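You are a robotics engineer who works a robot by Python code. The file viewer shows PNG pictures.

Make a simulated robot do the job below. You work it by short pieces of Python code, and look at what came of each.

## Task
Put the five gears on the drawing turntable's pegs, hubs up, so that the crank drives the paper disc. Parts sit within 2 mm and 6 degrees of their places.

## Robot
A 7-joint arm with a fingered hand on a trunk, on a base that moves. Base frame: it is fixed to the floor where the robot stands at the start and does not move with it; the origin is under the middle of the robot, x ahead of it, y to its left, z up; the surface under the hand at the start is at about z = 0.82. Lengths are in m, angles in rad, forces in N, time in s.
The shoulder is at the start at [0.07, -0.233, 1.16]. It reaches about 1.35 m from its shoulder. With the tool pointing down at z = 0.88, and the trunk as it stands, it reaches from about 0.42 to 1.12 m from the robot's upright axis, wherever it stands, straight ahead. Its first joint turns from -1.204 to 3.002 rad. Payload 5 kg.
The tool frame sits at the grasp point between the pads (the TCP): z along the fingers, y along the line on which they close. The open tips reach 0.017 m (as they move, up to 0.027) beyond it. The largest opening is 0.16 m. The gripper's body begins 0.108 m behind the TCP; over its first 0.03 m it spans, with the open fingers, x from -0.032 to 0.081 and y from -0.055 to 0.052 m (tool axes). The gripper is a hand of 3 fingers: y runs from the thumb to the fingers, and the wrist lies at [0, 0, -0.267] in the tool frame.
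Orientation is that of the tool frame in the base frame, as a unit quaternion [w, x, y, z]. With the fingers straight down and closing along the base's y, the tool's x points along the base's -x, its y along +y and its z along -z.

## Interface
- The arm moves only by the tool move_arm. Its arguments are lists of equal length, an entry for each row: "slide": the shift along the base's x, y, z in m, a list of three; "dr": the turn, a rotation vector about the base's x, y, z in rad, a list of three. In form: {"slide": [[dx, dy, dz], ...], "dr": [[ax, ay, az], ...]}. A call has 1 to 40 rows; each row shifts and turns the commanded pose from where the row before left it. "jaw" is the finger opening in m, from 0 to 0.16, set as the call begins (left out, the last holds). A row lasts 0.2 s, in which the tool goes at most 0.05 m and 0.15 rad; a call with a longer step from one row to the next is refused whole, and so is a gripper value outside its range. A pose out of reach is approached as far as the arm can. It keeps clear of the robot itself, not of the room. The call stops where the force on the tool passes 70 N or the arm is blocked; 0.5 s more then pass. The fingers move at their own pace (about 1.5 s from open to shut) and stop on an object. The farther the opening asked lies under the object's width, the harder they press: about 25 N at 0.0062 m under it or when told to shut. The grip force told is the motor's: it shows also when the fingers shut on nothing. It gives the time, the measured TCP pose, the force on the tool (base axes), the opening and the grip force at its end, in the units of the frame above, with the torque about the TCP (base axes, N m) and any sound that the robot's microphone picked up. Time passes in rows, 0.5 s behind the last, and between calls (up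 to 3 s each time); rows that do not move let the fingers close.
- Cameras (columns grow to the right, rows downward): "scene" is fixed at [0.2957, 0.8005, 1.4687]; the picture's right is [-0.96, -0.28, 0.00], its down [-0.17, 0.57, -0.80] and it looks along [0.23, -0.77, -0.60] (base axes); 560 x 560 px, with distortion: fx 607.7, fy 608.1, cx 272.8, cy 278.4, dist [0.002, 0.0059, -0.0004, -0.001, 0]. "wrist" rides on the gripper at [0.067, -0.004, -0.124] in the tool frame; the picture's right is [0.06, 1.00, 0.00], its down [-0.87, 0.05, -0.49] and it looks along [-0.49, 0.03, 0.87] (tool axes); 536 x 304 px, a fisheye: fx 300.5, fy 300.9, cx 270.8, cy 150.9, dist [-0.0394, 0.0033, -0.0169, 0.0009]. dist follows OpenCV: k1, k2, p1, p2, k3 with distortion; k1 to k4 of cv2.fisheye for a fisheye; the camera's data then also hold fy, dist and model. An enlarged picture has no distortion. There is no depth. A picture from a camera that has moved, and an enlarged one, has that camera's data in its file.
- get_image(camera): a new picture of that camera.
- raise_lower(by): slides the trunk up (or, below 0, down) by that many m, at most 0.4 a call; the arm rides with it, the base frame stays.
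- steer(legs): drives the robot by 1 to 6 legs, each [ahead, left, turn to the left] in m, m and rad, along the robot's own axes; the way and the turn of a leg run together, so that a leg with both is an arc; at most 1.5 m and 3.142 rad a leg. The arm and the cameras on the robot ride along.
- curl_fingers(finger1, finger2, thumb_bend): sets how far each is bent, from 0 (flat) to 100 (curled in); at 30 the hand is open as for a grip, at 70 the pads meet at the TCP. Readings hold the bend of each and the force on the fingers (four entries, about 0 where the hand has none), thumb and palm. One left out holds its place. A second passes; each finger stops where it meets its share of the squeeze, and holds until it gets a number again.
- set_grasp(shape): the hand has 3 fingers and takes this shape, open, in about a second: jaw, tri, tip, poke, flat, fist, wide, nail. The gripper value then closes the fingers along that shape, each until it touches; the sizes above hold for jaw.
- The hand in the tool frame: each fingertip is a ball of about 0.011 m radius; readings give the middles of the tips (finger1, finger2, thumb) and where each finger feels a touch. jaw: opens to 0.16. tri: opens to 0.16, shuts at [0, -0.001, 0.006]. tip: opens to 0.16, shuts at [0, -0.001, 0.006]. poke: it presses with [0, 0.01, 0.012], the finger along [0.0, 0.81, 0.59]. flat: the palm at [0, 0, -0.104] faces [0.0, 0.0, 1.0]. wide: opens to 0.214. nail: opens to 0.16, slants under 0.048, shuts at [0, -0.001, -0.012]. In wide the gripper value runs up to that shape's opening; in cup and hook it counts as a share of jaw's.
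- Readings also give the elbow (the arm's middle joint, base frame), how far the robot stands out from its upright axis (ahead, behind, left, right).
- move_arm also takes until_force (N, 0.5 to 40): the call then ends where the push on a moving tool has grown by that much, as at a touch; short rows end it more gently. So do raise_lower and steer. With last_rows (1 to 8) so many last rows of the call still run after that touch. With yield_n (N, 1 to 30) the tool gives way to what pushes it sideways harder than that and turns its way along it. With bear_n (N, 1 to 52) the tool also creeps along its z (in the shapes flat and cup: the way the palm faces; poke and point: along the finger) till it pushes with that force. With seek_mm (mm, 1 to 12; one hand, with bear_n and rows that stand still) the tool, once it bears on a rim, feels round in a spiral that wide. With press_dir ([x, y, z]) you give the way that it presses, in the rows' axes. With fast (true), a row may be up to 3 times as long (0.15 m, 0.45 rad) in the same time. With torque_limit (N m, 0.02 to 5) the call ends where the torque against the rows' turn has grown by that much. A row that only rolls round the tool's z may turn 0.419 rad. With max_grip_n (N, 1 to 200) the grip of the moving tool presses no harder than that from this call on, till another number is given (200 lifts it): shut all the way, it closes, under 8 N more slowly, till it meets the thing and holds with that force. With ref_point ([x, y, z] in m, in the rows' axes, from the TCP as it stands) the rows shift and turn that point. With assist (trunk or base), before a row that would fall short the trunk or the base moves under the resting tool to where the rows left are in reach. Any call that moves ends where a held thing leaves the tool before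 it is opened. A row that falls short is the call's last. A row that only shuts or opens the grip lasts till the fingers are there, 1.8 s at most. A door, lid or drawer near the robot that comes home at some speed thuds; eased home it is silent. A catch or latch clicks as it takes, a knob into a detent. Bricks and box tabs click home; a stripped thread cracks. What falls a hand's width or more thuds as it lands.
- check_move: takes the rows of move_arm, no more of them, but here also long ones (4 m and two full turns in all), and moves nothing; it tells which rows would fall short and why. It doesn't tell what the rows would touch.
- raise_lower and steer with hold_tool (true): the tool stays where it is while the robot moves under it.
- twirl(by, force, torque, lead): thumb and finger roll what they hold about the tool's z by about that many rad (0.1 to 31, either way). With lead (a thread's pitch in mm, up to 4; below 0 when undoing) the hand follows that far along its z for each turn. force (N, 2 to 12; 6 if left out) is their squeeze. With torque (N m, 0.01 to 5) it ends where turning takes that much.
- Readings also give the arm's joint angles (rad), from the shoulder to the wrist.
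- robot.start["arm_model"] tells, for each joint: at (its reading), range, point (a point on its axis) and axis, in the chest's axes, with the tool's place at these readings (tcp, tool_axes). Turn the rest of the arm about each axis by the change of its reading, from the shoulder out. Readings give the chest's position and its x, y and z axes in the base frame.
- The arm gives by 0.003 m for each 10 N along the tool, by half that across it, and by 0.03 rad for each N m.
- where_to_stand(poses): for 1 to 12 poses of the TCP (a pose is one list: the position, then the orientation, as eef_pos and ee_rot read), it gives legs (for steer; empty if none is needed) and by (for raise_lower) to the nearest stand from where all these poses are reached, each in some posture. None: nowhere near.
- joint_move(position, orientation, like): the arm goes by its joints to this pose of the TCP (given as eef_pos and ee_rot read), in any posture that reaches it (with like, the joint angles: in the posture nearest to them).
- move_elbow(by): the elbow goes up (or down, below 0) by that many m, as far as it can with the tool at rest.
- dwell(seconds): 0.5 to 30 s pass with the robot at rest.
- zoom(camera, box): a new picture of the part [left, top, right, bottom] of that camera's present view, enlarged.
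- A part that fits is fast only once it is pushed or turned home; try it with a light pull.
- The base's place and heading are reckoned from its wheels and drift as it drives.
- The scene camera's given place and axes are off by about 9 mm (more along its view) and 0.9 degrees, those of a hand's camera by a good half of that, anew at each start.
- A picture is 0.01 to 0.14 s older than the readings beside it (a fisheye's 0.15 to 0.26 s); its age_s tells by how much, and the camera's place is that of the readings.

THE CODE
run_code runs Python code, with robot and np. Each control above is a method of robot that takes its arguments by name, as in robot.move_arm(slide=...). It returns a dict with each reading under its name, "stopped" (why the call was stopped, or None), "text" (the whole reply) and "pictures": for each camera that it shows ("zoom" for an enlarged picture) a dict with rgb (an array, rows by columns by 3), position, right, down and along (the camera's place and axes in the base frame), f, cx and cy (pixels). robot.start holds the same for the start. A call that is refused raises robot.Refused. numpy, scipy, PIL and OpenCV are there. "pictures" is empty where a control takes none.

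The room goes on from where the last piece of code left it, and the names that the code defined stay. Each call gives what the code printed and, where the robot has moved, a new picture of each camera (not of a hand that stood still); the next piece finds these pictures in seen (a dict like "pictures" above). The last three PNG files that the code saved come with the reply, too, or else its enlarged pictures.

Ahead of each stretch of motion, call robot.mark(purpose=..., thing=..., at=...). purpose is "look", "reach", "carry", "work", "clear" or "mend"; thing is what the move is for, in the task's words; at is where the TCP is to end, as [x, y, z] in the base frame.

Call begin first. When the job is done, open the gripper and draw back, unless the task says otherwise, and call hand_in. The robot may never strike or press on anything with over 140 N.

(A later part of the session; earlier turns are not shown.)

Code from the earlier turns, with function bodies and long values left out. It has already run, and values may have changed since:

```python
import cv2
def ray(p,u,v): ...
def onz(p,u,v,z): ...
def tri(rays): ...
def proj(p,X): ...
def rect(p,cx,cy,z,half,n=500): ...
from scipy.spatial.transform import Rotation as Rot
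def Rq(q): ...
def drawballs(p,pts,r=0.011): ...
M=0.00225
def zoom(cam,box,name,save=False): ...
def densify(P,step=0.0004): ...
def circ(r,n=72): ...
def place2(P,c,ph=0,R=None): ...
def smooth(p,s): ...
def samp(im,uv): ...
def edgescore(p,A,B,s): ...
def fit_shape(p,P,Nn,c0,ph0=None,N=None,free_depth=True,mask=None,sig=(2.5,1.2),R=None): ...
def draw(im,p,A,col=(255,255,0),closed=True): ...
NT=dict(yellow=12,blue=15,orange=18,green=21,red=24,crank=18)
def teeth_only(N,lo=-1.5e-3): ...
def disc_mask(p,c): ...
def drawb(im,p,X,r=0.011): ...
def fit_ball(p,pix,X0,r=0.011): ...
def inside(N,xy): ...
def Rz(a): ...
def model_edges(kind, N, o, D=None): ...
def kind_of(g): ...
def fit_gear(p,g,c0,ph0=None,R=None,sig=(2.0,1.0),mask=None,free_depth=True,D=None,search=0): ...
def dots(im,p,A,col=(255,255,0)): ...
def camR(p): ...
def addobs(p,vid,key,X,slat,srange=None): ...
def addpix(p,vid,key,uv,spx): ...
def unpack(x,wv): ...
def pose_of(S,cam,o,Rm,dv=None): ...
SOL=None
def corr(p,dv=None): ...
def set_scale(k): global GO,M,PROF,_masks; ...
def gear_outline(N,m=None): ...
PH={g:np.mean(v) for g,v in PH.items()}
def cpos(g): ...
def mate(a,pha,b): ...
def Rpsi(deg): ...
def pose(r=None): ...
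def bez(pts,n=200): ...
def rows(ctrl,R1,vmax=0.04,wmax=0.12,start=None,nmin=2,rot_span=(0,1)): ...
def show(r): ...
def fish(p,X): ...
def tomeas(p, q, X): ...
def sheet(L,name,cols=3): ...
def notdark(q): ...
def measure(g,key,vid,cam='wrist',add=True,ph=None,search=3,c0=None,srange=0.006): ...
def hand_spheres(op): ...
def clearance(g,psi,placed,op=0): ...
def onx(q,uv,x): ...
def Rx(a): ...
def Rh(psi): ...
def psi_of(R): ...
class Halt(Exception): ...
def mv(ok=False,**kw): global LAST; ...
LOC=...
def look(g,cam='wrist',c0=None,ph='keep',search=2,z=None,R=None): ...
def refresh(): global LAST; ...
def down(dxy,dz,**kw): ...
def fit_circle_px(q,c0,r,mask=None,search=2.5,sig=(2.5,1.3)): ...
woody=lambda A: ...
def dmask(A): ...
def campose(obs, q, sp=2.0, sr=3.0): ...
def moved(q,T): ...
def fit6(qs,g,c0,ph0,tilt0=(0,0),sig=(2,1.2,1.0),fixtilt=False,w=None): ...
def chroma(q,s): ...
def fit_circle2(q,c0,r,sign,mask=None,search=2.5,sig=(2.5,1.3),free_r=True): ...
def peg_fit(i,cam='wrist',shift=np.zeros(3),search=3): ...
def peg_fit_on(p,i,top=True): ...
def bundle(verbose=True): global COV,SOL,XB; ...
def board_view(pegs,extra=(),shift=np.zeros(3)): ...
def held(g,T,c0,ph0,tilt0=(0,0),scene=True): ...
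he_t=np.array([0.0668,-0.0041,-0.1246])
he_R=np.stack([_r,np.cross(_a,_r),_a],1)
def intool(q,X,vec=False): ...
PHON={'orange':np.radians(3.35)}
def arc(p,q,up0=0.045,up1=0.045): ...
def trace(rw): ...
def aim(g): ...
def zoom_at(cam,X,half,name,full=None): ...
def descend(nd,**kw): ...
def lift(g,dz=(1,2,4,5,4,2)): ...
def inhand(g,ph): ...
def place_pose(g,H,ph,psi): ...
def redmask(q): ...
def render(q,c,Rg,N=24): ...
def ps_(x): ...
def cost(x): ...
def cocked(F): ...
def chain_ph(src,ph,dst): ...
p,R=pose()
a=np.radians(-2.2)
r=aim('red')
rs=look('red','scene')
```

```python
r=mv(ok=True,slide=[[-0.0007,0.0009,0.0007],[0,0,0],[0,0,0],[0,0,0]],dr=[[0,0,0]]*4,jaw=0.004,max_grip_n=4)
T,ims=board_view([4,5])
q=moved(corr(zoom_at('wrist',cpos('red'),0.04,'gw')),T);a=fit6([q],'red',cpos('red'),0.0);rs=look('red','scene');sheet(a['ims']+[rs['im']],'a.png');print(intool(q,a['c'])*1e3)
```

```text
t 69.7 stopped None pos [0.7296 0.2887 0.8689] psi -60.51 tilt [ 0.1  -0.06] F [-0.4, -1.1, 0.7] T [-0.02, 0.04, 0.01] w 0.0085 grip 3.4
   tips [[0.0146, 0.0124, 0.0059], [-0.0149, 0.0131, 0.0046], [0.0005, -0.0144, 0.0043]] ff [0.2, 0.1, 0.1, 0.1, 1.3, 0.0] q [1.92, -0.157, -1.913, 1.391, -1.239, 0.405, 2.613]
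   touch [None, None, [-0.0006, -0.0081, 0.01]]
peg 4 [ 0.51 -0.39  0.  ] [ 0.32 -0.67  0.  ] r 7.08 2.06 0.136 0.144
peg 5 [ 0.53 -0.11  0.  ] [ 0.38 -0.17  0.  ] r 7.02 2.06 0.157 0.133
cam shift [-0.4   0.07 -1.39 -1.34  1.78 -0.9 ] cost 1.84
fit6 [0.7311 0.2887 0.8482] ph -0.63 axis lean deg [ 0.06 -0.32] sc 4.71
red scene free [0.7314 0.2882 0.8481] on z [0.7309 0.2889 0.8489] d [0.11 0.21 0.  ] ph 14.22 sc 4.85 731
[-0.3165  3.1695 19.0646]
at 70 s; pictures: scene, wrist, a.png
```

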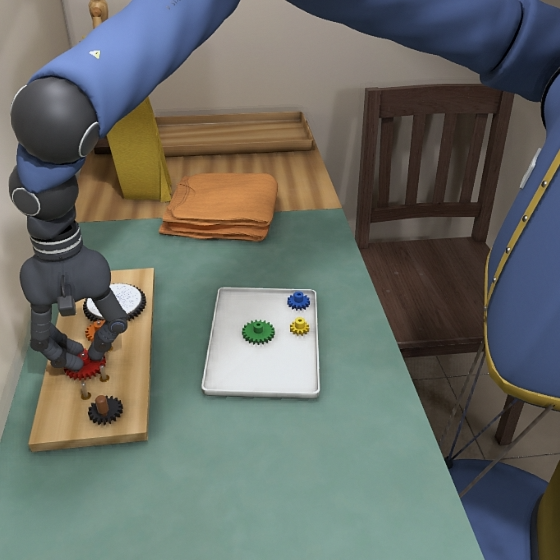

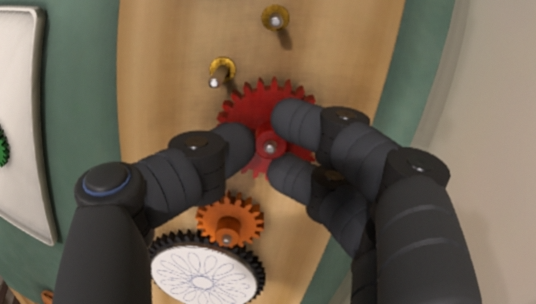

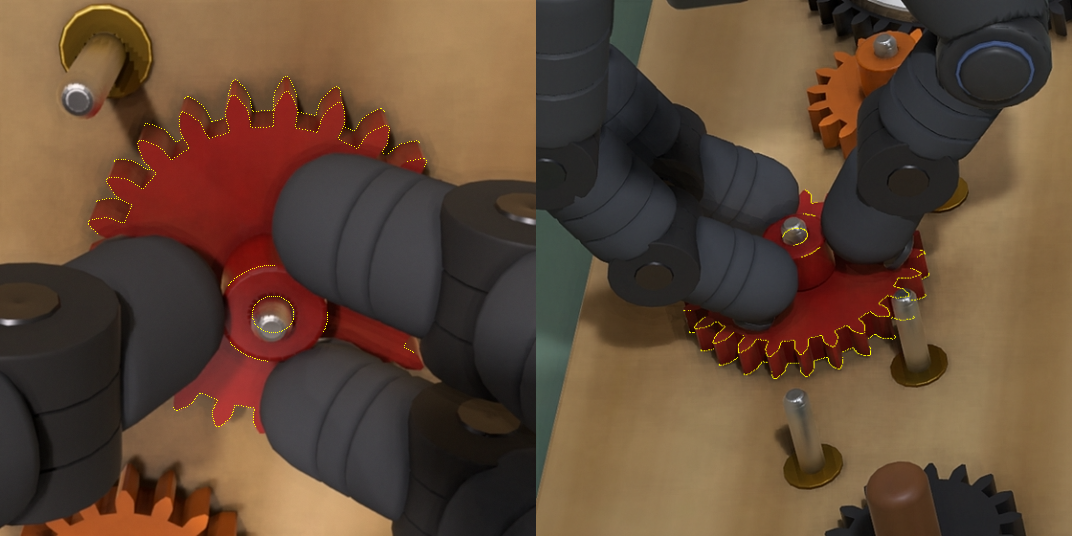

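```python
p,R=pose()
robot.mark(purpose='clear',thing='red gear',at=(p+[0,0,0.04]).tolist())
r=mv(slide=[[0,0,0.0004],[0,0,0.0004],[0,0,0.0004]],dr=[[0,0,0]]*3,jaw=0.016)
GT=np.array([-0.0005,0.0036,-0.0005]);Rg=Rpsi(-21);tg=LOC['green']-Rg@GT;hov=tg+[0,0,0.062]
rw=rows(arc(pose()[0],hov,0.06,0.02),Rg,vmax=0.032,rot_span=(0.15,0.95));trace(rw)
robot.mark(purpose='reach',thing='green gear',at=tg.tolist())
r=mv(max_grip_n=200,**rw)
rs=look('red','scene');PHON['red']=rs['ph'];print('red',np.degrees(PHON['red']))
r=look('green');LOC['green']=r['cz'];sheet([r['im'],rs['im']],'a.png')
```

```text
t 71.2 stopped None pos [0.7271 0.2879 0.8679] psi -60.51 tilt [ 0.1  -0.06] F [-0.8, 0.0, 0.6] T [0.0, 0.02, -0.03] w 0.0175 grip 0.1
   tips [[0.0148, 0.0191, 0.0059], [-0.0148, 0.0188, 0.0056], [0.0008, -0.0208, 0.0048]] ff [0.0, 0.2, 0.1, 0.0, 0.3, 0.2] q [1.92, -0.157, -1.911, 1.391, -1.241, 0.405, 2.613]
   touch [None, None, [0.0021, -0.0238, 0.0182]]
[[0.0001 0.002  0.0137 0.036  0.0635 0.0937 0.1252 0.1567 0.1871 0.2151 0.2395 0.2582 0.2662 0.2666]
 [0.2666 0.2646 0.2529 0.2306 0.2032 0.173  0.1415 0.1099 0.0795 0.0515 0.0271 0.0085 0.0004 0.    ]
 [0.8747 0.8892 0.9054 0.9161 0.9224 0.9261 0.9279 0.928  0.9266 0.9236 0.9187 0.9108 0.8991 0.8923]]
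t 74.8 stopped None pos [0.5128 0.1288 0.893 ] psi -21.09 tilt [-0.05  0.36] F [-1.2, 0.1, -0.2] T [0.0, -0.02, 0.01] w 0.0169 grip 0.1
   tips [[0.0148, 0.0191, 0.0059], [-0.0148, 0.0188, 0.0056], [-0.0004, -0.0194, 0.006]] ff [0.1, 0.0, 0.0, 0.0, 0.1, 0.0] q [2.028, 0.131, -1.817, 2.147, -1.169, 0.276, 2.388]
red scene free [0.7318 0.2877 0.8476] on z [0.7309 0.2888 0.8489] d [0.11 0.16 0.  ] ph 14.38 sc 6.6 1436
red 14.377969648461379
green wrist free [0.5153 0.1325 0.8312] on z [0.5154 0.1325 0.8308] d [0.3  0.78 0.  ] ph 4.96 sc 5.78 902
at 75 s; pictures: scene, wrist, a.png
```

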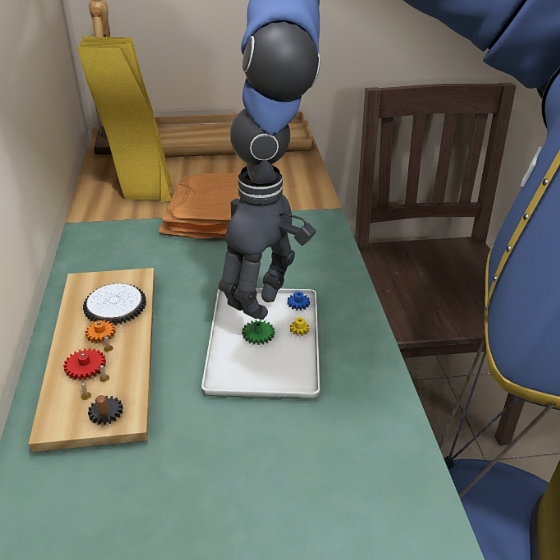

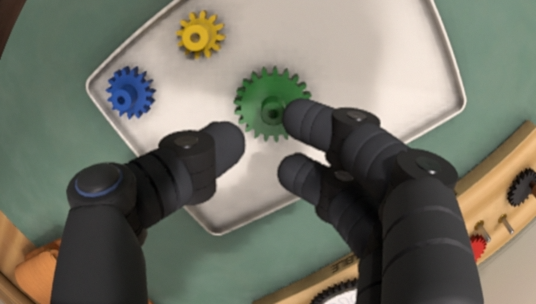

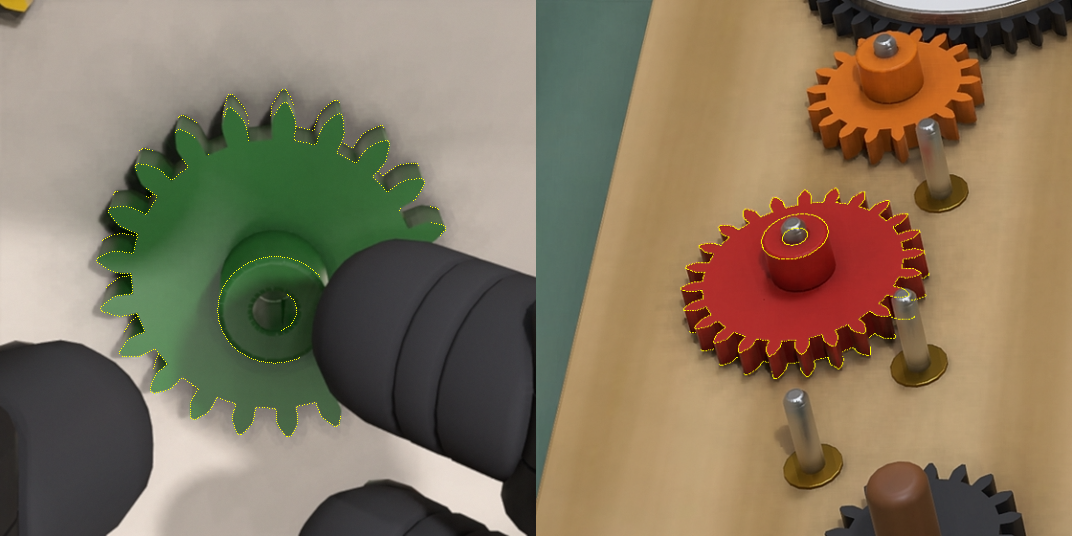

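```python
def notdark(q):
    im=smooth(q,1.5);mx=im.max(2);d=((mx<110)&(mx-im.min(2)<0.24*mx+3)&(im[...,1]<=np.maximum(im[...,0],im[...,2])+3)).astype(np.uint8)
    d=cv2.morphologyEx(d,cv2.MORPH_OPEN,np.ones((13,13),np.uint8));d=cv2.dilate(d,np.ones((15,15),np.uint8))
    def f(A):
        uv=np.round(proj(q,A)).astype(int);H,W=d.shape;k=(uv[:,0]>3)&(uv[:,1]>3)&(uv[:,0]<W-4)&(uv[:,1]<H-4)
        k[k]=d[uv[k,1],uv[k,0]]==0;return k
    return f
RA=aim('green');nd=RA['nd']
r=robot.set_grasp(shape='nail');LAST=r;show(r)
if r['stopped']: raise Halt(r['stopped'])
dz=np.array([0.5,1,1.5,1.5,2,2,2.5,3,4])*1e-3
r=down(nd[:2],dz,jaw=0.018)
RA=aim('green');sheet([RA['im'],zoom_at('scene',LOC['green']+[0,0,0.04],0.07,'tmp')['rgb']],'a.png')
```

```text
green wrist free [0.5153 0.1325 0.8312] on z [0.5154 0.1325 0.8308] d [-0.01 -0.02  0.  ] ph 4.96 sc 5.67 1020
tool [-1.0859  4.8974 61.7516] needed [  0.9595   1.3897 -62.245 ]
t 75.7 stopped None pos [0.5128 0.1289 0.893 ] psi -21.09 tilt [-0.05  0.36] F [-0.2, 0.4, -0.6] T [-0.01, 0.03, -0.01] w 0.1594 grip 0.1
   tips [[0.0152, 0.0876, 0.0072], [-0.0156, 0.0881, 0.0073], [-0.0003, -0.0898, 0.006]] ff [0.1, 0.1, 0.0, 0.0, 0.1, 0.0] q [2.028, 0.131, -1.817, 2.147, -1.169, 0.276, 2.388]
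t 80.5 stopped None pos [0.5151 0.1318 0.8751] psi -21.09 tilt [-0.05  0.36] F [-0.2, 1.0, 0.4] T [-0.03, -0.05, -0.02] w 0.0174 grip 0.1
   tips [[0.0149, 0.0187, -0.0119], [-0.0152, 0.0198, -0.0117], [-0.0004, -0.0207, -0.013]] ff [0.1, 0.0, 0.0, 0.0, 0.0, 0.0] q [2.002, 0.119, -1.833, 2.138, -1.166, 0.246, 2.384]
green wrist free [0.5141 0.1312 0.8305] on z [0.514  0.1312 0.8308] d [-1.41 -1.27  0.  ] ph 4.96 sc 5.68 1160
tool [-0.3242  1.1429 45.0525] needed [ -1.0878  -1.9438 -45.5647]
at 81 s; pictures: scene, wrist, a.png
```

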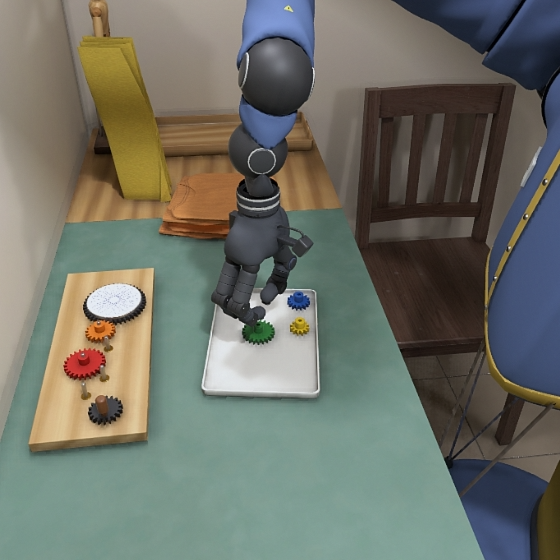

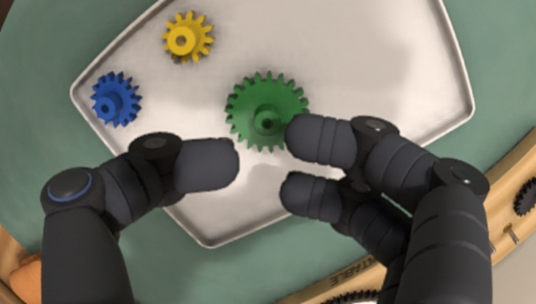

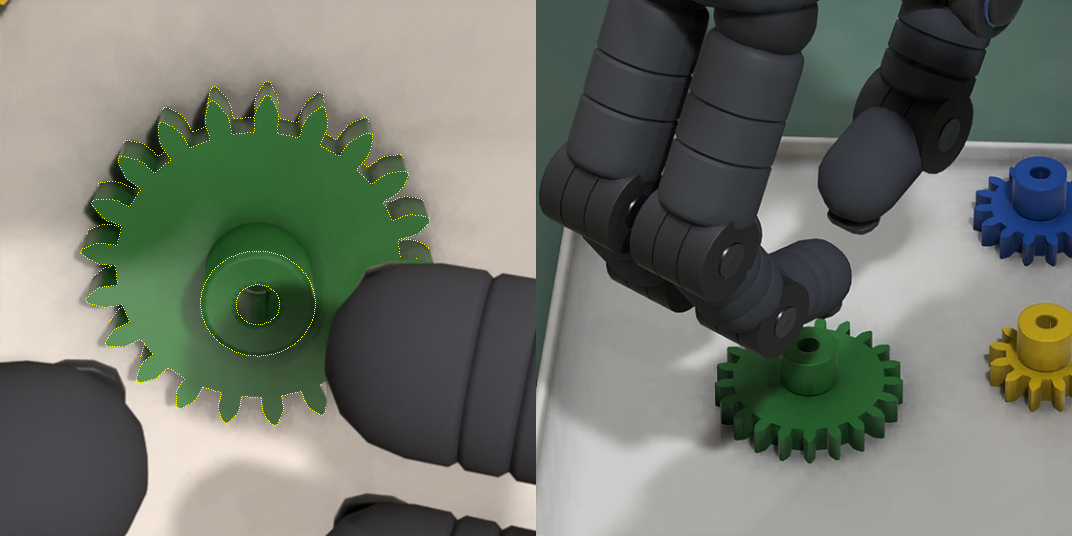

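```python
nd=RA['nd'];r=down(nd[:2]*0.8,np.array([3,7,10,9,6,3])*1e-3)
RA=aim('green');sheet([RA['im'],zoom_at('scene',LOC['green']+[0,0,0.01],0.07,'tmp')['rgb']],'a.png')
```

```text
t 82.1 stopped None pos [0.5137 0.1299 0.8361] psi -21.09 tilt [-0.05  0.36] F [-0.6, 0.1, -0.6] T [-0.02, 0.0, -0.03] w 0.0174 grip 0.2
   tips [[0.0149, 0.0187, -0.0119], [-0.0152, 0.0198, -0.0117], [-0.0004, -0.0207, -0.013]] ff [0.0, 0.0, 0.0, 0.0, 0.1, 0.1] q [1.96, 0.105, -1.878, 2.138, -1.143, 0.185, 2.384]
green wrist free [0.5159 0.1329 0.8303] on z [0.5156 0.133  0.8308] d [0.23 0.5  0.  ] ph 4.93 sc 5.26 764
tool [-1.0612  3.4097  7.2338] needed [ 0.4484 -0.331  -7.7364]
at 82 s; pictures: scene, wrist, a.png
```

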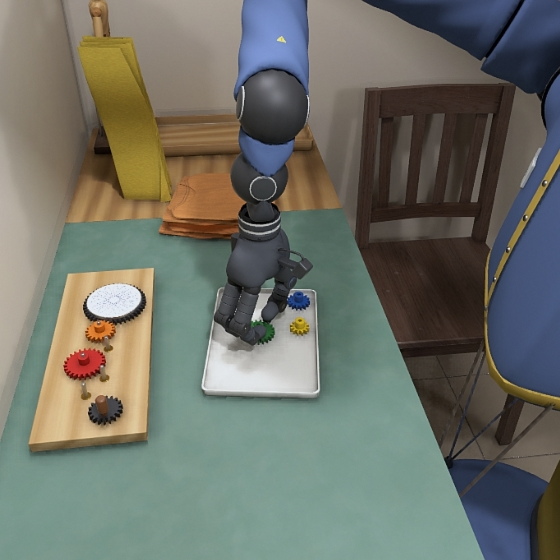

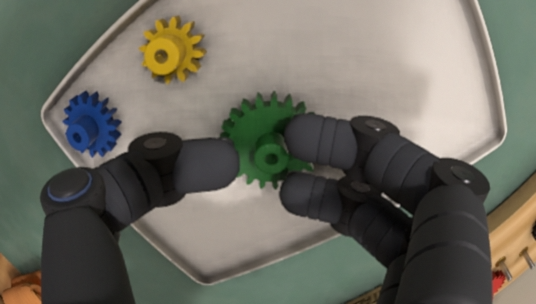

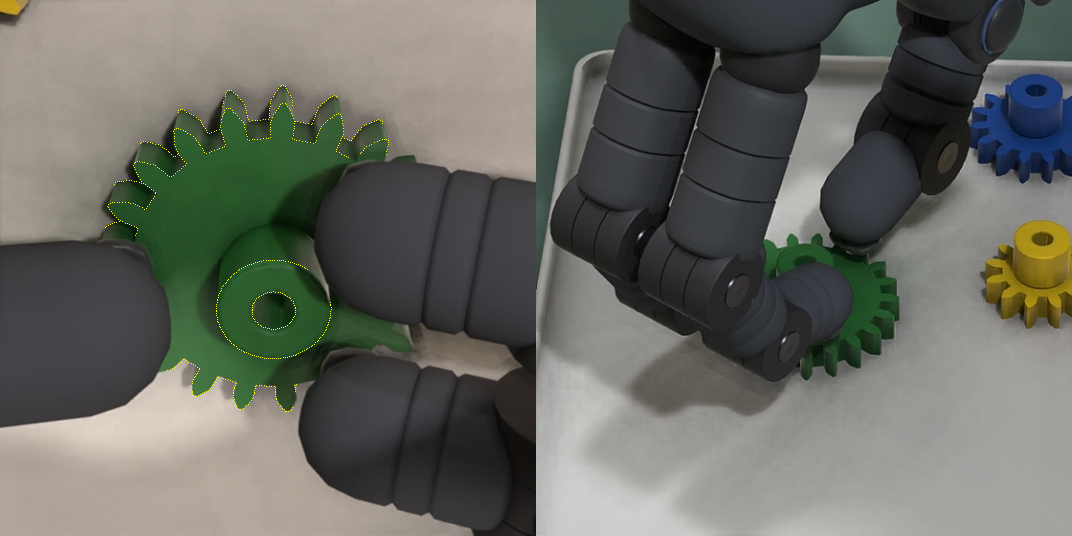

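```python
nd=RA['nd'];r=down(nd[:2],np.array([1.2,1.8,1.6,1.2,0.9,0.7,0.6,0.5,0.5,0.5])*1e-3,jaw=0.014,until_force=2.0)
RA=aim('green');sheet([RA['im'],zoom_at('scene',LOC['green']+[0,0,0.01],0.07,'tmp')['rgb']],'a.png')
```

```text
t 84.2 stopped stopped in row 8: the force on the tool changed by as much as was asked; the commanded pose now lies on the row's line, as far along as the tool got pos [0.5147 0.1294 0.8305] psi -21.09 tilt [-0.05  0.36] F [0.8, -0.3, 0.6] T [-0.01, 0.02, 0.0] w 0.0142 grip 0.1
   tips [[0.0148, 0.0167, -0.0124], [-0.0148, 0.017, -0.012], [0.0001, -0.0193, -0.0132]] ff [0.3, 0.2, 0.0, 0.0, 0.4, 0.1] q [1.951, 0.105, -1.883, 2.136, -1.143, 0.175, 2.381]
   touch [None, None, [0.001, -0.0186, -0.002]]
green wrist free [0.5167 0.1332 0.8311] on z [0.5168 0.1332 0.8308] d [1.43 0.72 0.  ] ph 5.09 sc 5.18 559
tool [ 0.1679  3.8605 -0.949 ] needed [-0.529   0.4806  0.4525]
at 84 s; pictures: scene, wrist, a.png
```

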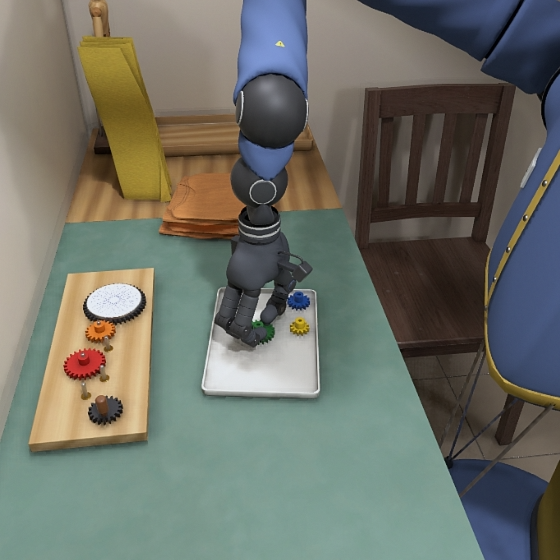

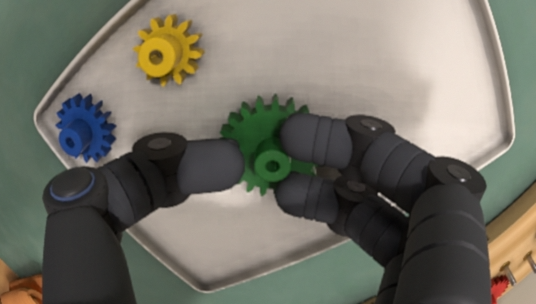

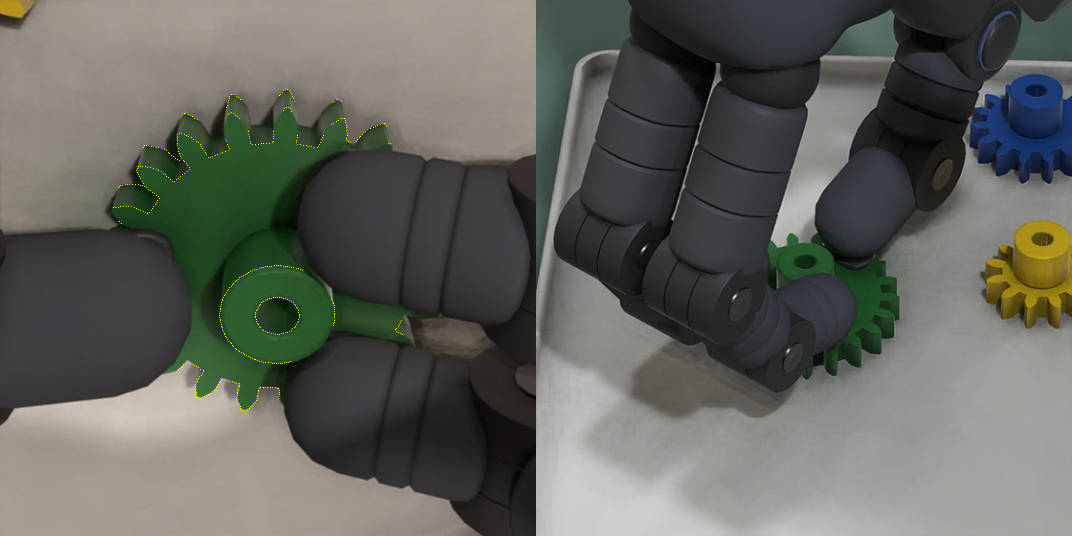

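```python
r=mv(ok=True,slide=[[-0.0003,0.0002,0.0001]]+[[0,0,0]]*4,dr=[[0,0,0]]*5,jaw=0.0035,max_grip_n=5)
RA=aim('green');sheet([RA['im']],'a.png')
```

```text
t 85.4 stopped None pos [0.5132 0.1305 0.8296] psi -21.09 tilt [-0.05  0.36] F [0.0, -0.1, 0.6] T [0.01, 0.03, 0.01] w 0.0067 grip 3.0
   tips [[0.0154, 0.013, -0.0125], [-0.0151, 0.0127, -0.0124], [0.0003, -0.014, -0.0137]] ff [0.5, 0.6, 0.0, 0.1, 0.8, 0.1] q [1.951, 0.103, -1.881, 2.135, -1.143, 0.175, 2.381]
   touch [[0.0056, 0.009, -0.0119], [-0.0069, 0.0082, -0.0122], [-0.0022, -0.0036, -0.0138]]
green wrist free [0.5148 0.1316 0.8317] on z [0.5154 0.1315 0.8308] d [-0.04 -1.02  0.  ] ph 5.58 sc 5.17 530
tool [-0.8326  3.1709 -1.2671] needed [ 0.1566 -0.5248  0.7637]
at 85 s; pictures: scene, wrist, a.png
```

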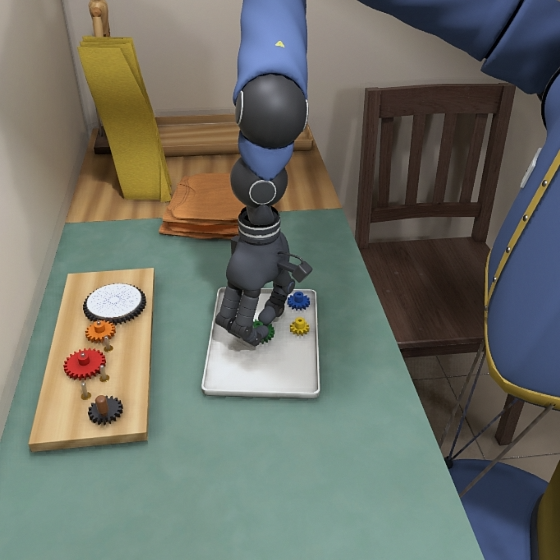

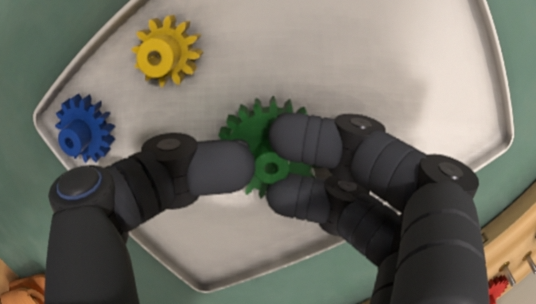

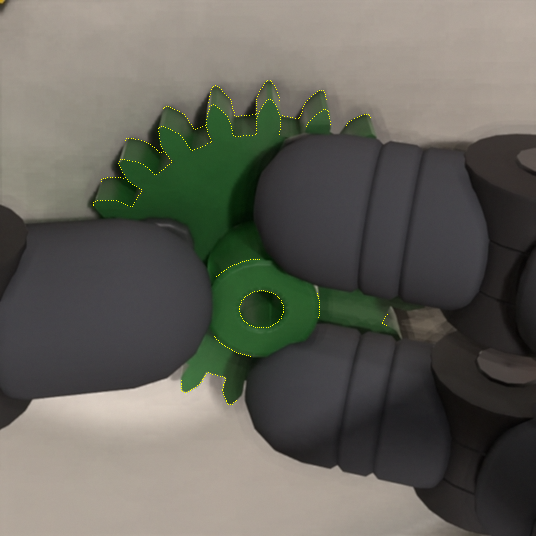

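```python
robot.mark(purpose='carry',thing='green gear',at=(cpos('green')+[0,0,0.0]).tolist())
PH['green']=RA['ph'];GT=np.array([-0.0005,0.0035,-0.0011])
H=lift('green',(0,0,0,0.6,1.4,3,4.5,4,2));sheet(H['ims']+[zoom_at('scene',H['c'],0.03,'tmp')['rgb']],'a.png')
```

```text
t 87.5 stopped None pos [0.5135 0.1288 0.8453] psi -21.09 tilt [-0.05  0.36] F [-0.1, 0.0, -0.3] T [-0.02, 0.0, -0.02] w 0.0046 grip 3.7
   tips [[0.015, 0.0114, -0.0126], [-0.0151, 0.0127, -0.0124], [0.0004, -0.0137, -0.0151]] ff [1.0, 1.6, 0.0, 0.0, 1.9, 0.1] q [1.969, 0.113, -1.864, 2.142, -1.154, 0.199, 2.382]
   touch [[0.0062, 0.009, -0.0126], [-0.0068, 0.0074, -0.012], [-0.0014, -0.0033, -0.0124]]
fit6 [0.5148 0.1312 0.8463] ph 3.55 axis lean deg [-0.01  1.2 ] sc 5.48
in hand [-1.1686  3.6172 -0.6033] axis [0.45 1.44]
at 88 s; pictures: scene, wrist, a.png
```

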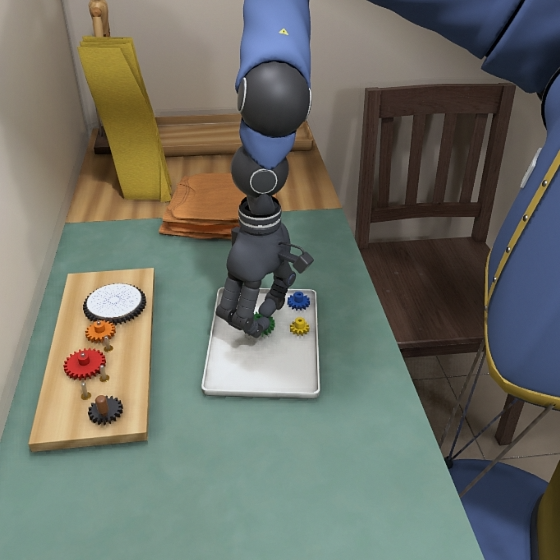

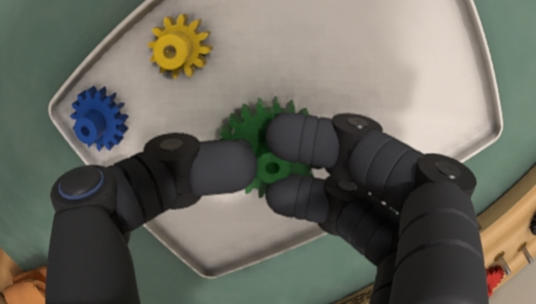

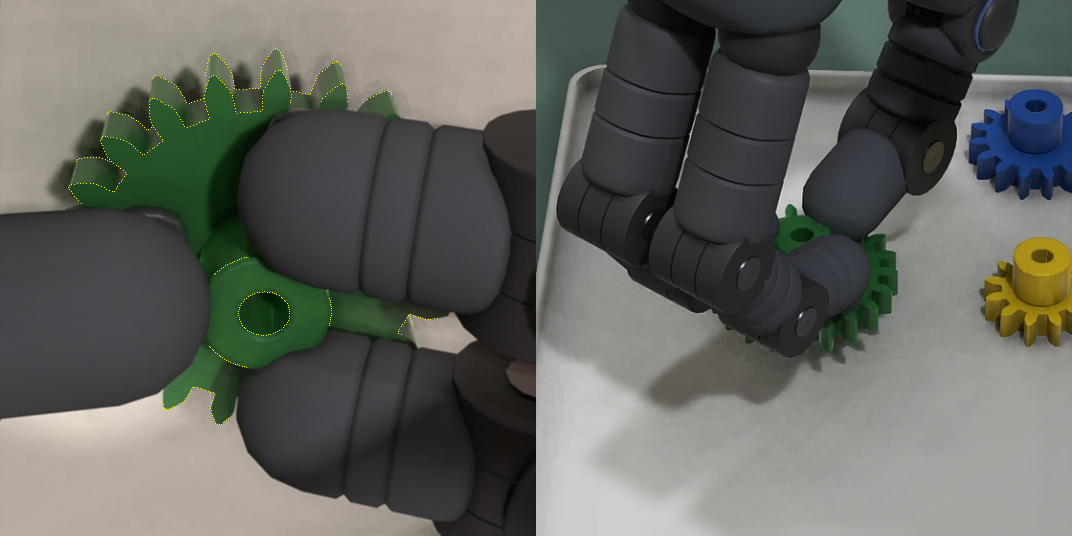

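```python
tg,Rg=place_pose('green',H,np.radians(11.0),-64);hov=tg+[0,0,0.029]
p,R=pose();mid=np.array([0.595,0.232,0.878])
Rm_=Rot.from_rotvec(Rot.from_matrix(Rg@R.T).as_rotvec()*0.6).as_matrix()@R
rw=rows([p+[0,0,0.022],mid-[0.03,0.035,0.002],mid],Rm_,vmax=0.018,wmax=0.07,rot_span=(0.1,1));trace(rw)
r=mv(**rw)
H2=inhand('green',H['ph']+np.radians(psi_of(pose()[1])-psi_of(R)));sheet(H2['ims'],'a.png')
```

```text
psi -65.20196702447961
[[0.0009 0.0066 0.0169 0.0303 0.0455 0.0617 0.0779 0.0935 0.1075 0.1191 0.1275 0.1315]
 [0.1306 0.1249 0.1146 0.1012 0.086  0.0698 0.0536 0.038  0.024  0.0124 0.004  0.    ]
 [0.8491 0.8553 0.8606 0.865  0.8686 0.8714 0.8736 0.8753 0.8765 0.8773 0.8778 0.878 ]]
t 90.4 stopped None pos [0.594  0.2322 0.8776] psi -47.18 tilt [0.85 0.51] F [-0.4, -0.4, 0.0] T [0.03, -0.01, -0.01] w 0.0045 grip 3.5
   tips [[0.015, 0.0114, -0.0126], [-0.0151, 0.0127, -0.0124], [0.0004, -0.0137, -0.0151]] ff [1.0, 1.6, 0.0, 0.0, 1.9, 0.0] q [1.963, -0.024, -1.826, 1.824, -1.211, 0.297, 2.679]
   touch [[0.0059, 0.0091, -0.0128], [-0.0062, 0.0087, -0.0117], [-0.0015, -0.0036, -0.0128]]
fit6 [0.5985 0.2319 0.8779] ph -22.29 axis lean deg [-0.11  0.74] sc 5.01
in hand [-1.2148  3.6389 -0.5701] axis [0.6  1.38]
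at 90 s; pictures: scene, wrist, a.png
```

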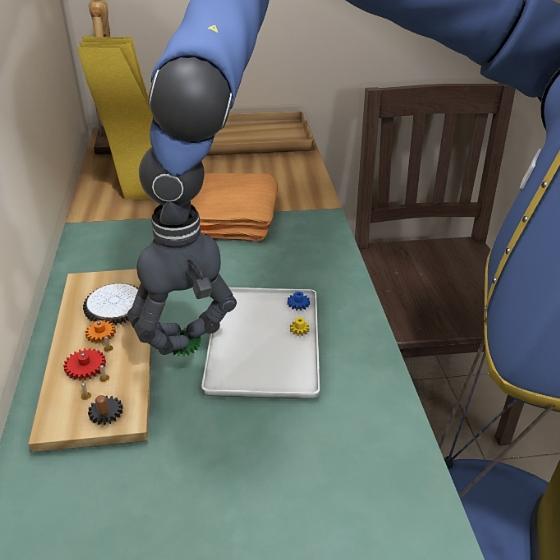

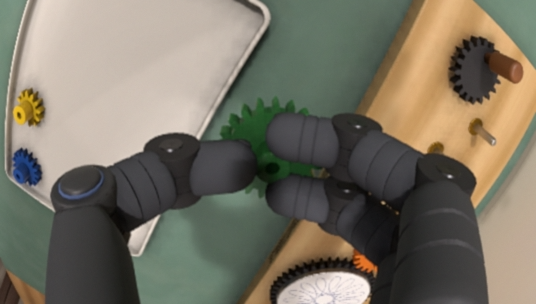

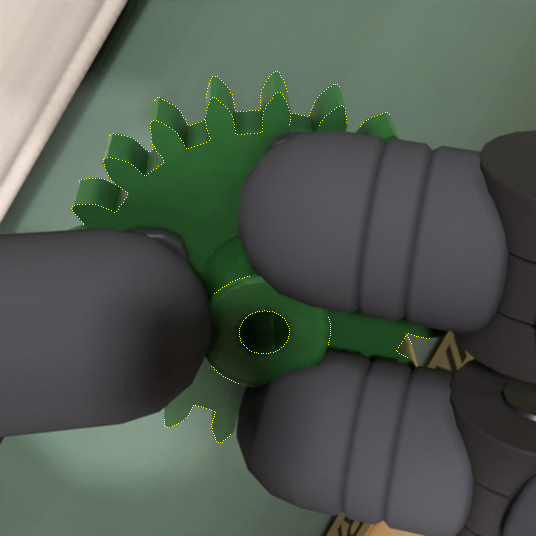

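```python
p,R=pose()
rw=rows([p+[0.03,0.03,0.012],hov+[-0.025,-0.025,0.016],hov],Rg,vmax=0.02,wmax=0.07);trace(rw)
r=mv(**rw)
sheet([zoom('wrist',[130,0,430,300],'tmp')['rgb'],zoom('scene',[45,335,140,430],'tmp')['rgb']],'a.png')
```

```text
[[0.0048 0.0149 0.0291 0.0461 0.0648 0.0841 0.1029 0.1199 0.1339 0.1439 0.1485]
 [0.1437 0.1335 0.1194 0.1024 0.0837 0.0643 0.0456 0.0286 0.0145 0.0046 0.    ]
 [0.8789 0.8812 0.8838 0.886  0.8875 0.8879 0.8871 0.8851 0.8822 0.8791 0.8772]]
t 93.3 stopped None pos [0.6975 0.3415 0.8788] psi -65.24 tilt [1.09 1.07] F [0.0, 0.7, 0.7] T [0.01, 0.01, 0.02] w 0.0045 grip 4.0
   tips [[0.015, 0.0114, -0.0126], [-0.0151, 0.0127, -0.0124], [0.0004, -0.0137, -0.0151]] ff [1.0, 1.7, 0.1, 0.1, 1.8, 0.0] q [1.918, -0.222, -1.861, 1.374, -1.258, 0.38, 2.749]
   touch [[0.0056, 0.0092, -0.0124], [-0.0072, 0.0077, -0.0114], [-0.0026, -0.0026, -0.0129]]
at 93 s; pictures: scene, wrist, a.png
```

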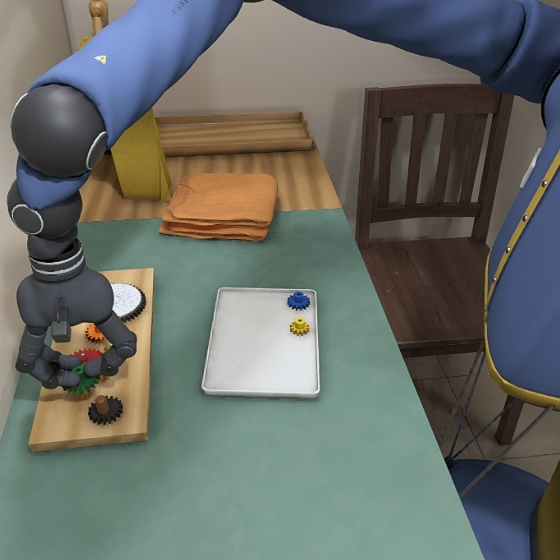

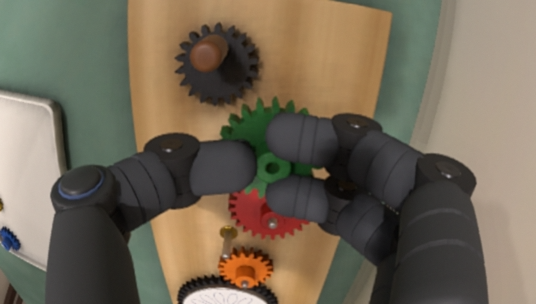

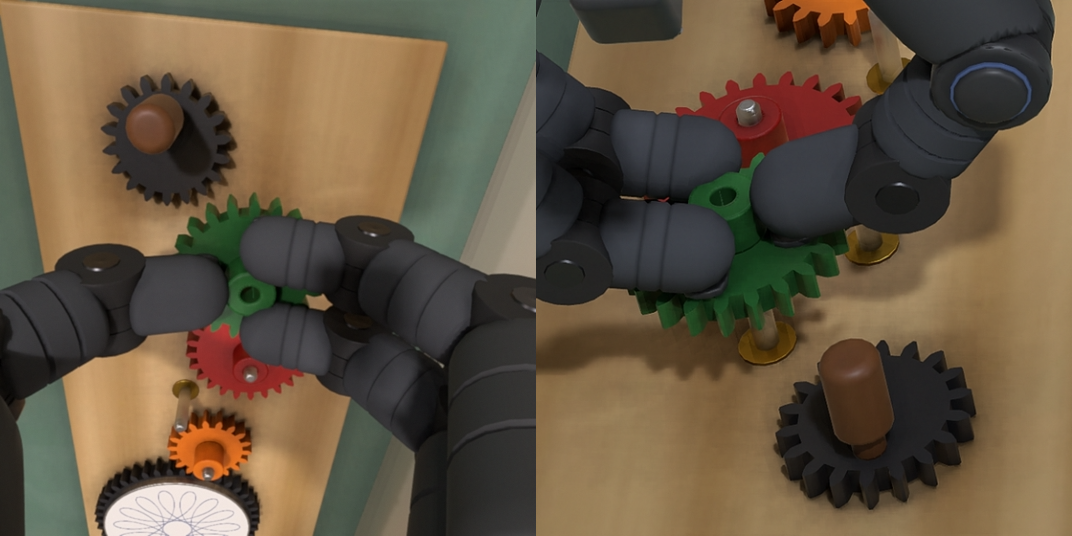

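```python
def land(g,shift=np.zeros(3)):
    c0=cpos(g)+shift;ph=PHON.get(g,PH[g]) if g not in('crank','disc') else PH[g]
    p=zoom_at('wrist',c0,NT[g]*M/2+0.012,'tmp');q=corr(p);nd=notdark(q)
    im=smooth(q,1.5);R_,G_,B_=im[...,0],im[...,1],im[...,2]
    other={'green':(G_>1.3*R_)&(G_>1.25*B_),'blue':(B_>1.5*R_)&(B_>1.2*G_),'yellow':(G_>0.72*R_)&(B_<0.3*R_)}
    bad=np.zeros(R_.shape,np.uint8)
    if HELD: bad=cv2.dilate(cv2.morphologyEx(other[HELD].astype(np.uint8),cv2.MORPH_OPEN,np.ones((5,5),np.uint8)),np.ones((13,13),np.uint8))
    def mk(A):
        uv=np.clip(np.round(proj(q,A)).astype(int),0,535);return (bad[uv[:,1],uv[:,0]]==0)&(nd(A) if g not in('crank','disc') else True)
    r=fit_gear(q,g,c0,ph,mask=mk,search=2.5,sig=(3,1.5,1));im=p['rgb'].copy();dots(im,q,r['pts'])
    print(g,((r['c']-cpos(g))*1e3).round(2),'ph',np.degrees(r['ph']).round(2),round(r['sc'],2),len(r['pts']))
    return (r['c'],cpos(g),0.12 if g in('crank','disc') else 0.25,0.005),im,q
def board_view(pegs,gears=(),shift=np.zeros(3)):
    P=SOL['P'];pg={i:peg_fit(i,shift=shift) for i in pegs};L=[land(g,shift) for g in gears]
    obs=[(pg[i][k],P[f'{k}{i}'],0.15,None) for i in pg for k in('base','top')]+[l[0] for l in L]
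    q=L[0][2] if L else pg[pegs[0]]['q']
    return campose(obs,q,sp=1.5,sr=np.array([3,3,6])),[v['im'] for v in pg.values()]+[l[1] for l in L]
HELD='green'
T,ims=board_view([2],['crank','red','orange'])
def held2(g,T,ph0,scene=True):
    qw=moved(corr(zoom_at('wrist',pose()[0]+pose()[1]@GT,NT[g]*M/2+0.009,'gw')),T)
    t,Rm=pose_of(SOL,'wrist',he_t,he_R);Rw=camR(qw)@Rm.T;c0=qw['position']+Rw@(H['gh']-t);R0=Rw@H['Rt']
    pit=2*np.pi/NT[g];ph=np.arctan2(R0[1,0]-R0[0,1],R0[0,0]+R0[1,1]);ph=ph0+(ph-ph0+pit/2)%pit-pit/2
    print('  by the grip: to seat',((cpos(g)-c0)*1e3).round(2),'ph',np.degrees(ph).round(2),'lean',np.degrees(R0[:2,2]).round(2))
    a=fit6([qw],g,c0,ph,(-R0[1,2],R0[0,2]),sig=(3,1.5,1));print('  wrist only: to seat',((cpos(g)-a['c'])*1e3).round(2),'in hand',intool(qw,a['c'])*1e3)
    if not scene: return a
    qs=corr(zoom_at('scene',c0,0.03,'gs'))
    c=fit6([qw,qs],g,a['c'],a['ph'],(-a['R'][1,2],a['R'][0,2]),sig=(3,2,1.2,1));print('  both: to seat',((cpos(g)-c['c'])*1e3).round(2));c['w']=a;return c
G=held2('green',T,np.radians(11));sheet(ims+G['ims'],'a.png',3)
```

```text
peg 2 [-0.78  1.14  0.  ] [-0.63  0.23  0.  ] r 7.02 2.34 0.153 0.15
crank [-0.67  0.15 -0.65] ph 13.55 5.14 976
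red [-0.29  0.03 -1.2 ] ph 14.36 5.43 675
orange [-0.35 -0.17 -1.26] ph 1.88 6.85 946
cam shift [ 0.62 -0.23  0.35 -1.61 -0.76 -0.83] cost 6.89
  by the grip: to seat [ -1.4   -0.11 -30.29] ph 10.88 lean [0.08 0.16]
fit6 [0.7016 0.3402 0.8791] ph 10.89 axis lean deg [0.15 0.25] sc 5.89
  wrist only: to seat [ -1.41  -0.08 -30.22] in hand [-1.2046  3.6088 -0.5361]
fit6 [0.7016 0.3402 0.8791] ph 10.83 axis lean deg [0.18 0.37] sc 10.76
  both: to seat [ -1.42  -0.13 -30.27]
at 93 s; pictures: a.png
```

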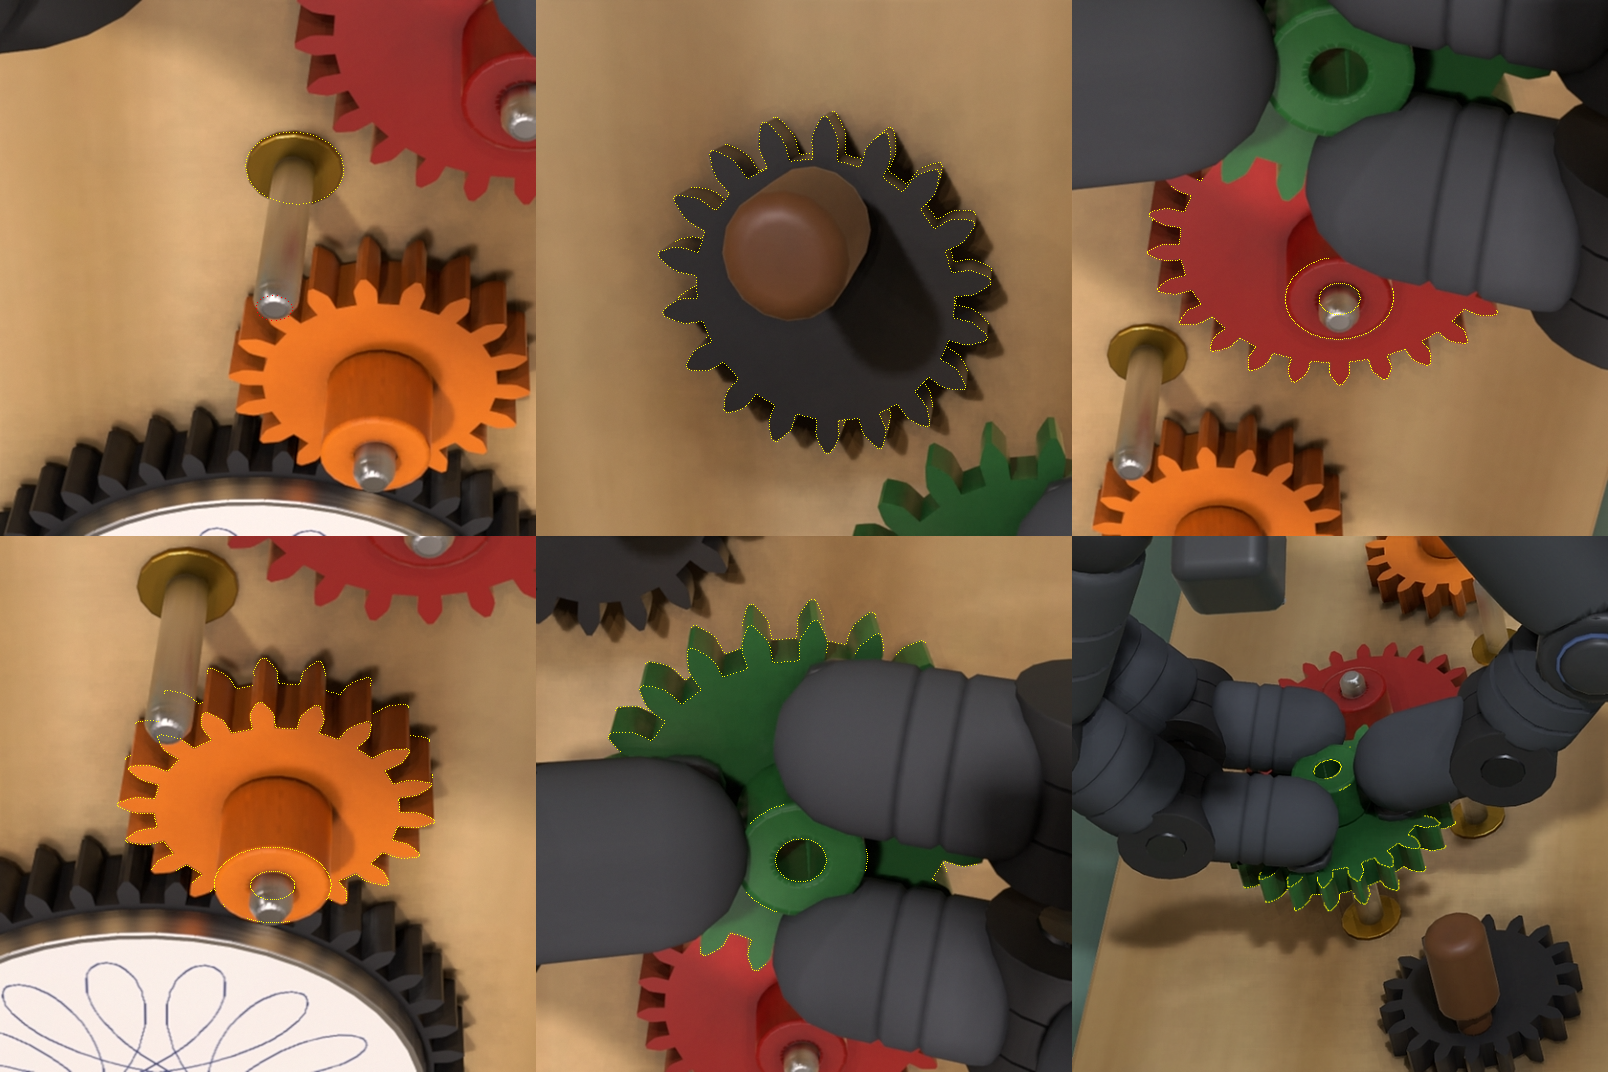

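```python
def nudge(G,g,ph,height,n=3,level=True):
    p,R=pose();d=cpos(g)+[0,0,height]-G['c'];w=np.r_[(G['R'][1,2],-G['R'][0,2]) if level else (0,0),ph-G['ph']]
    k=np.array([.35,.4,.25]);print('nudge',d*1e3,np.degrees(w))
    return mv(slide=[(d*a).tolist() for a in k],dr=[(w*a).tolist() for a in k],ref_point=(R@H['gh']).tolist())
nudge(G,'green',np.radians(11.1),0.0255,level=False)
T,ims=board_view([2],['crank','red','orange']);G=held2('green',T,np.radians(11));sheet(G['ims'],'a.png',3)
```

```text
nudge [-1.4179 -0.1289 -4.775 ] [0.    0.    0.268]
t 94.1 stopped None pos [0.6966 0.3391 0.8731] psi -65.24 tilt [1.09 1.07] F [0.4, 0.3, -1.2] T [0.05, 0.02, -0.02] w 0.0045 grip 3.5
   tips [[0.015, 0.0114, -0.0126], [-0.0151, 0.0127, -0.0124], [0.0004, -0.0137, -0.0151]] ff [1.0, 1.6, 0.1, 0.0, 1.8, 0.1] q [1.913, -0.218, -1.861, 1.381, -1.255, 0.372, 2.756]
   touch [[0.0052, 0.0086, -0.0126], [-0.0068, 0.0076, -0.0118], [-0.0014, -0.0033, -0.0132]]
peg 2 [-0.48  2.48  0.  ] [-0.48  1.8   0.  ] r 6.97 2.34 0.154 0.151
crank [-0.04  0.23 -2.09] ph 13.56 5.23 970
red [ 0.44  0.12 -2.43] ph 14.34 5.37 737
orange [ 0.42 -0.09 -2.5 ] ph 1.81 6.56 936
cam shift [-0.01 -0.37  1.57 -1.73 -0.16 -1.29] cost 7.28
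  by the grip: to seat [  0.24   0.88 -26.71] ph 10.88 lean [-0.05  0.06]
fit6 [0.7    0.3392 0.8756] ph 10.9 axis lean deg [-0.04  0.17] sc 5.85
  wrist only: to seat [  0.22   0.88 -26.74] in hand [-1.1779  3.6382 -0.634 ]
fit6 [0.7002 0.3388 0.8746] ph 10.88 axis lean deg [-0.21  0.8 ] sc 10.28
  both: to seat [  0.03   1.32 -25.7 ]
at 94 s; pictures: scene, wrist, a.png
```

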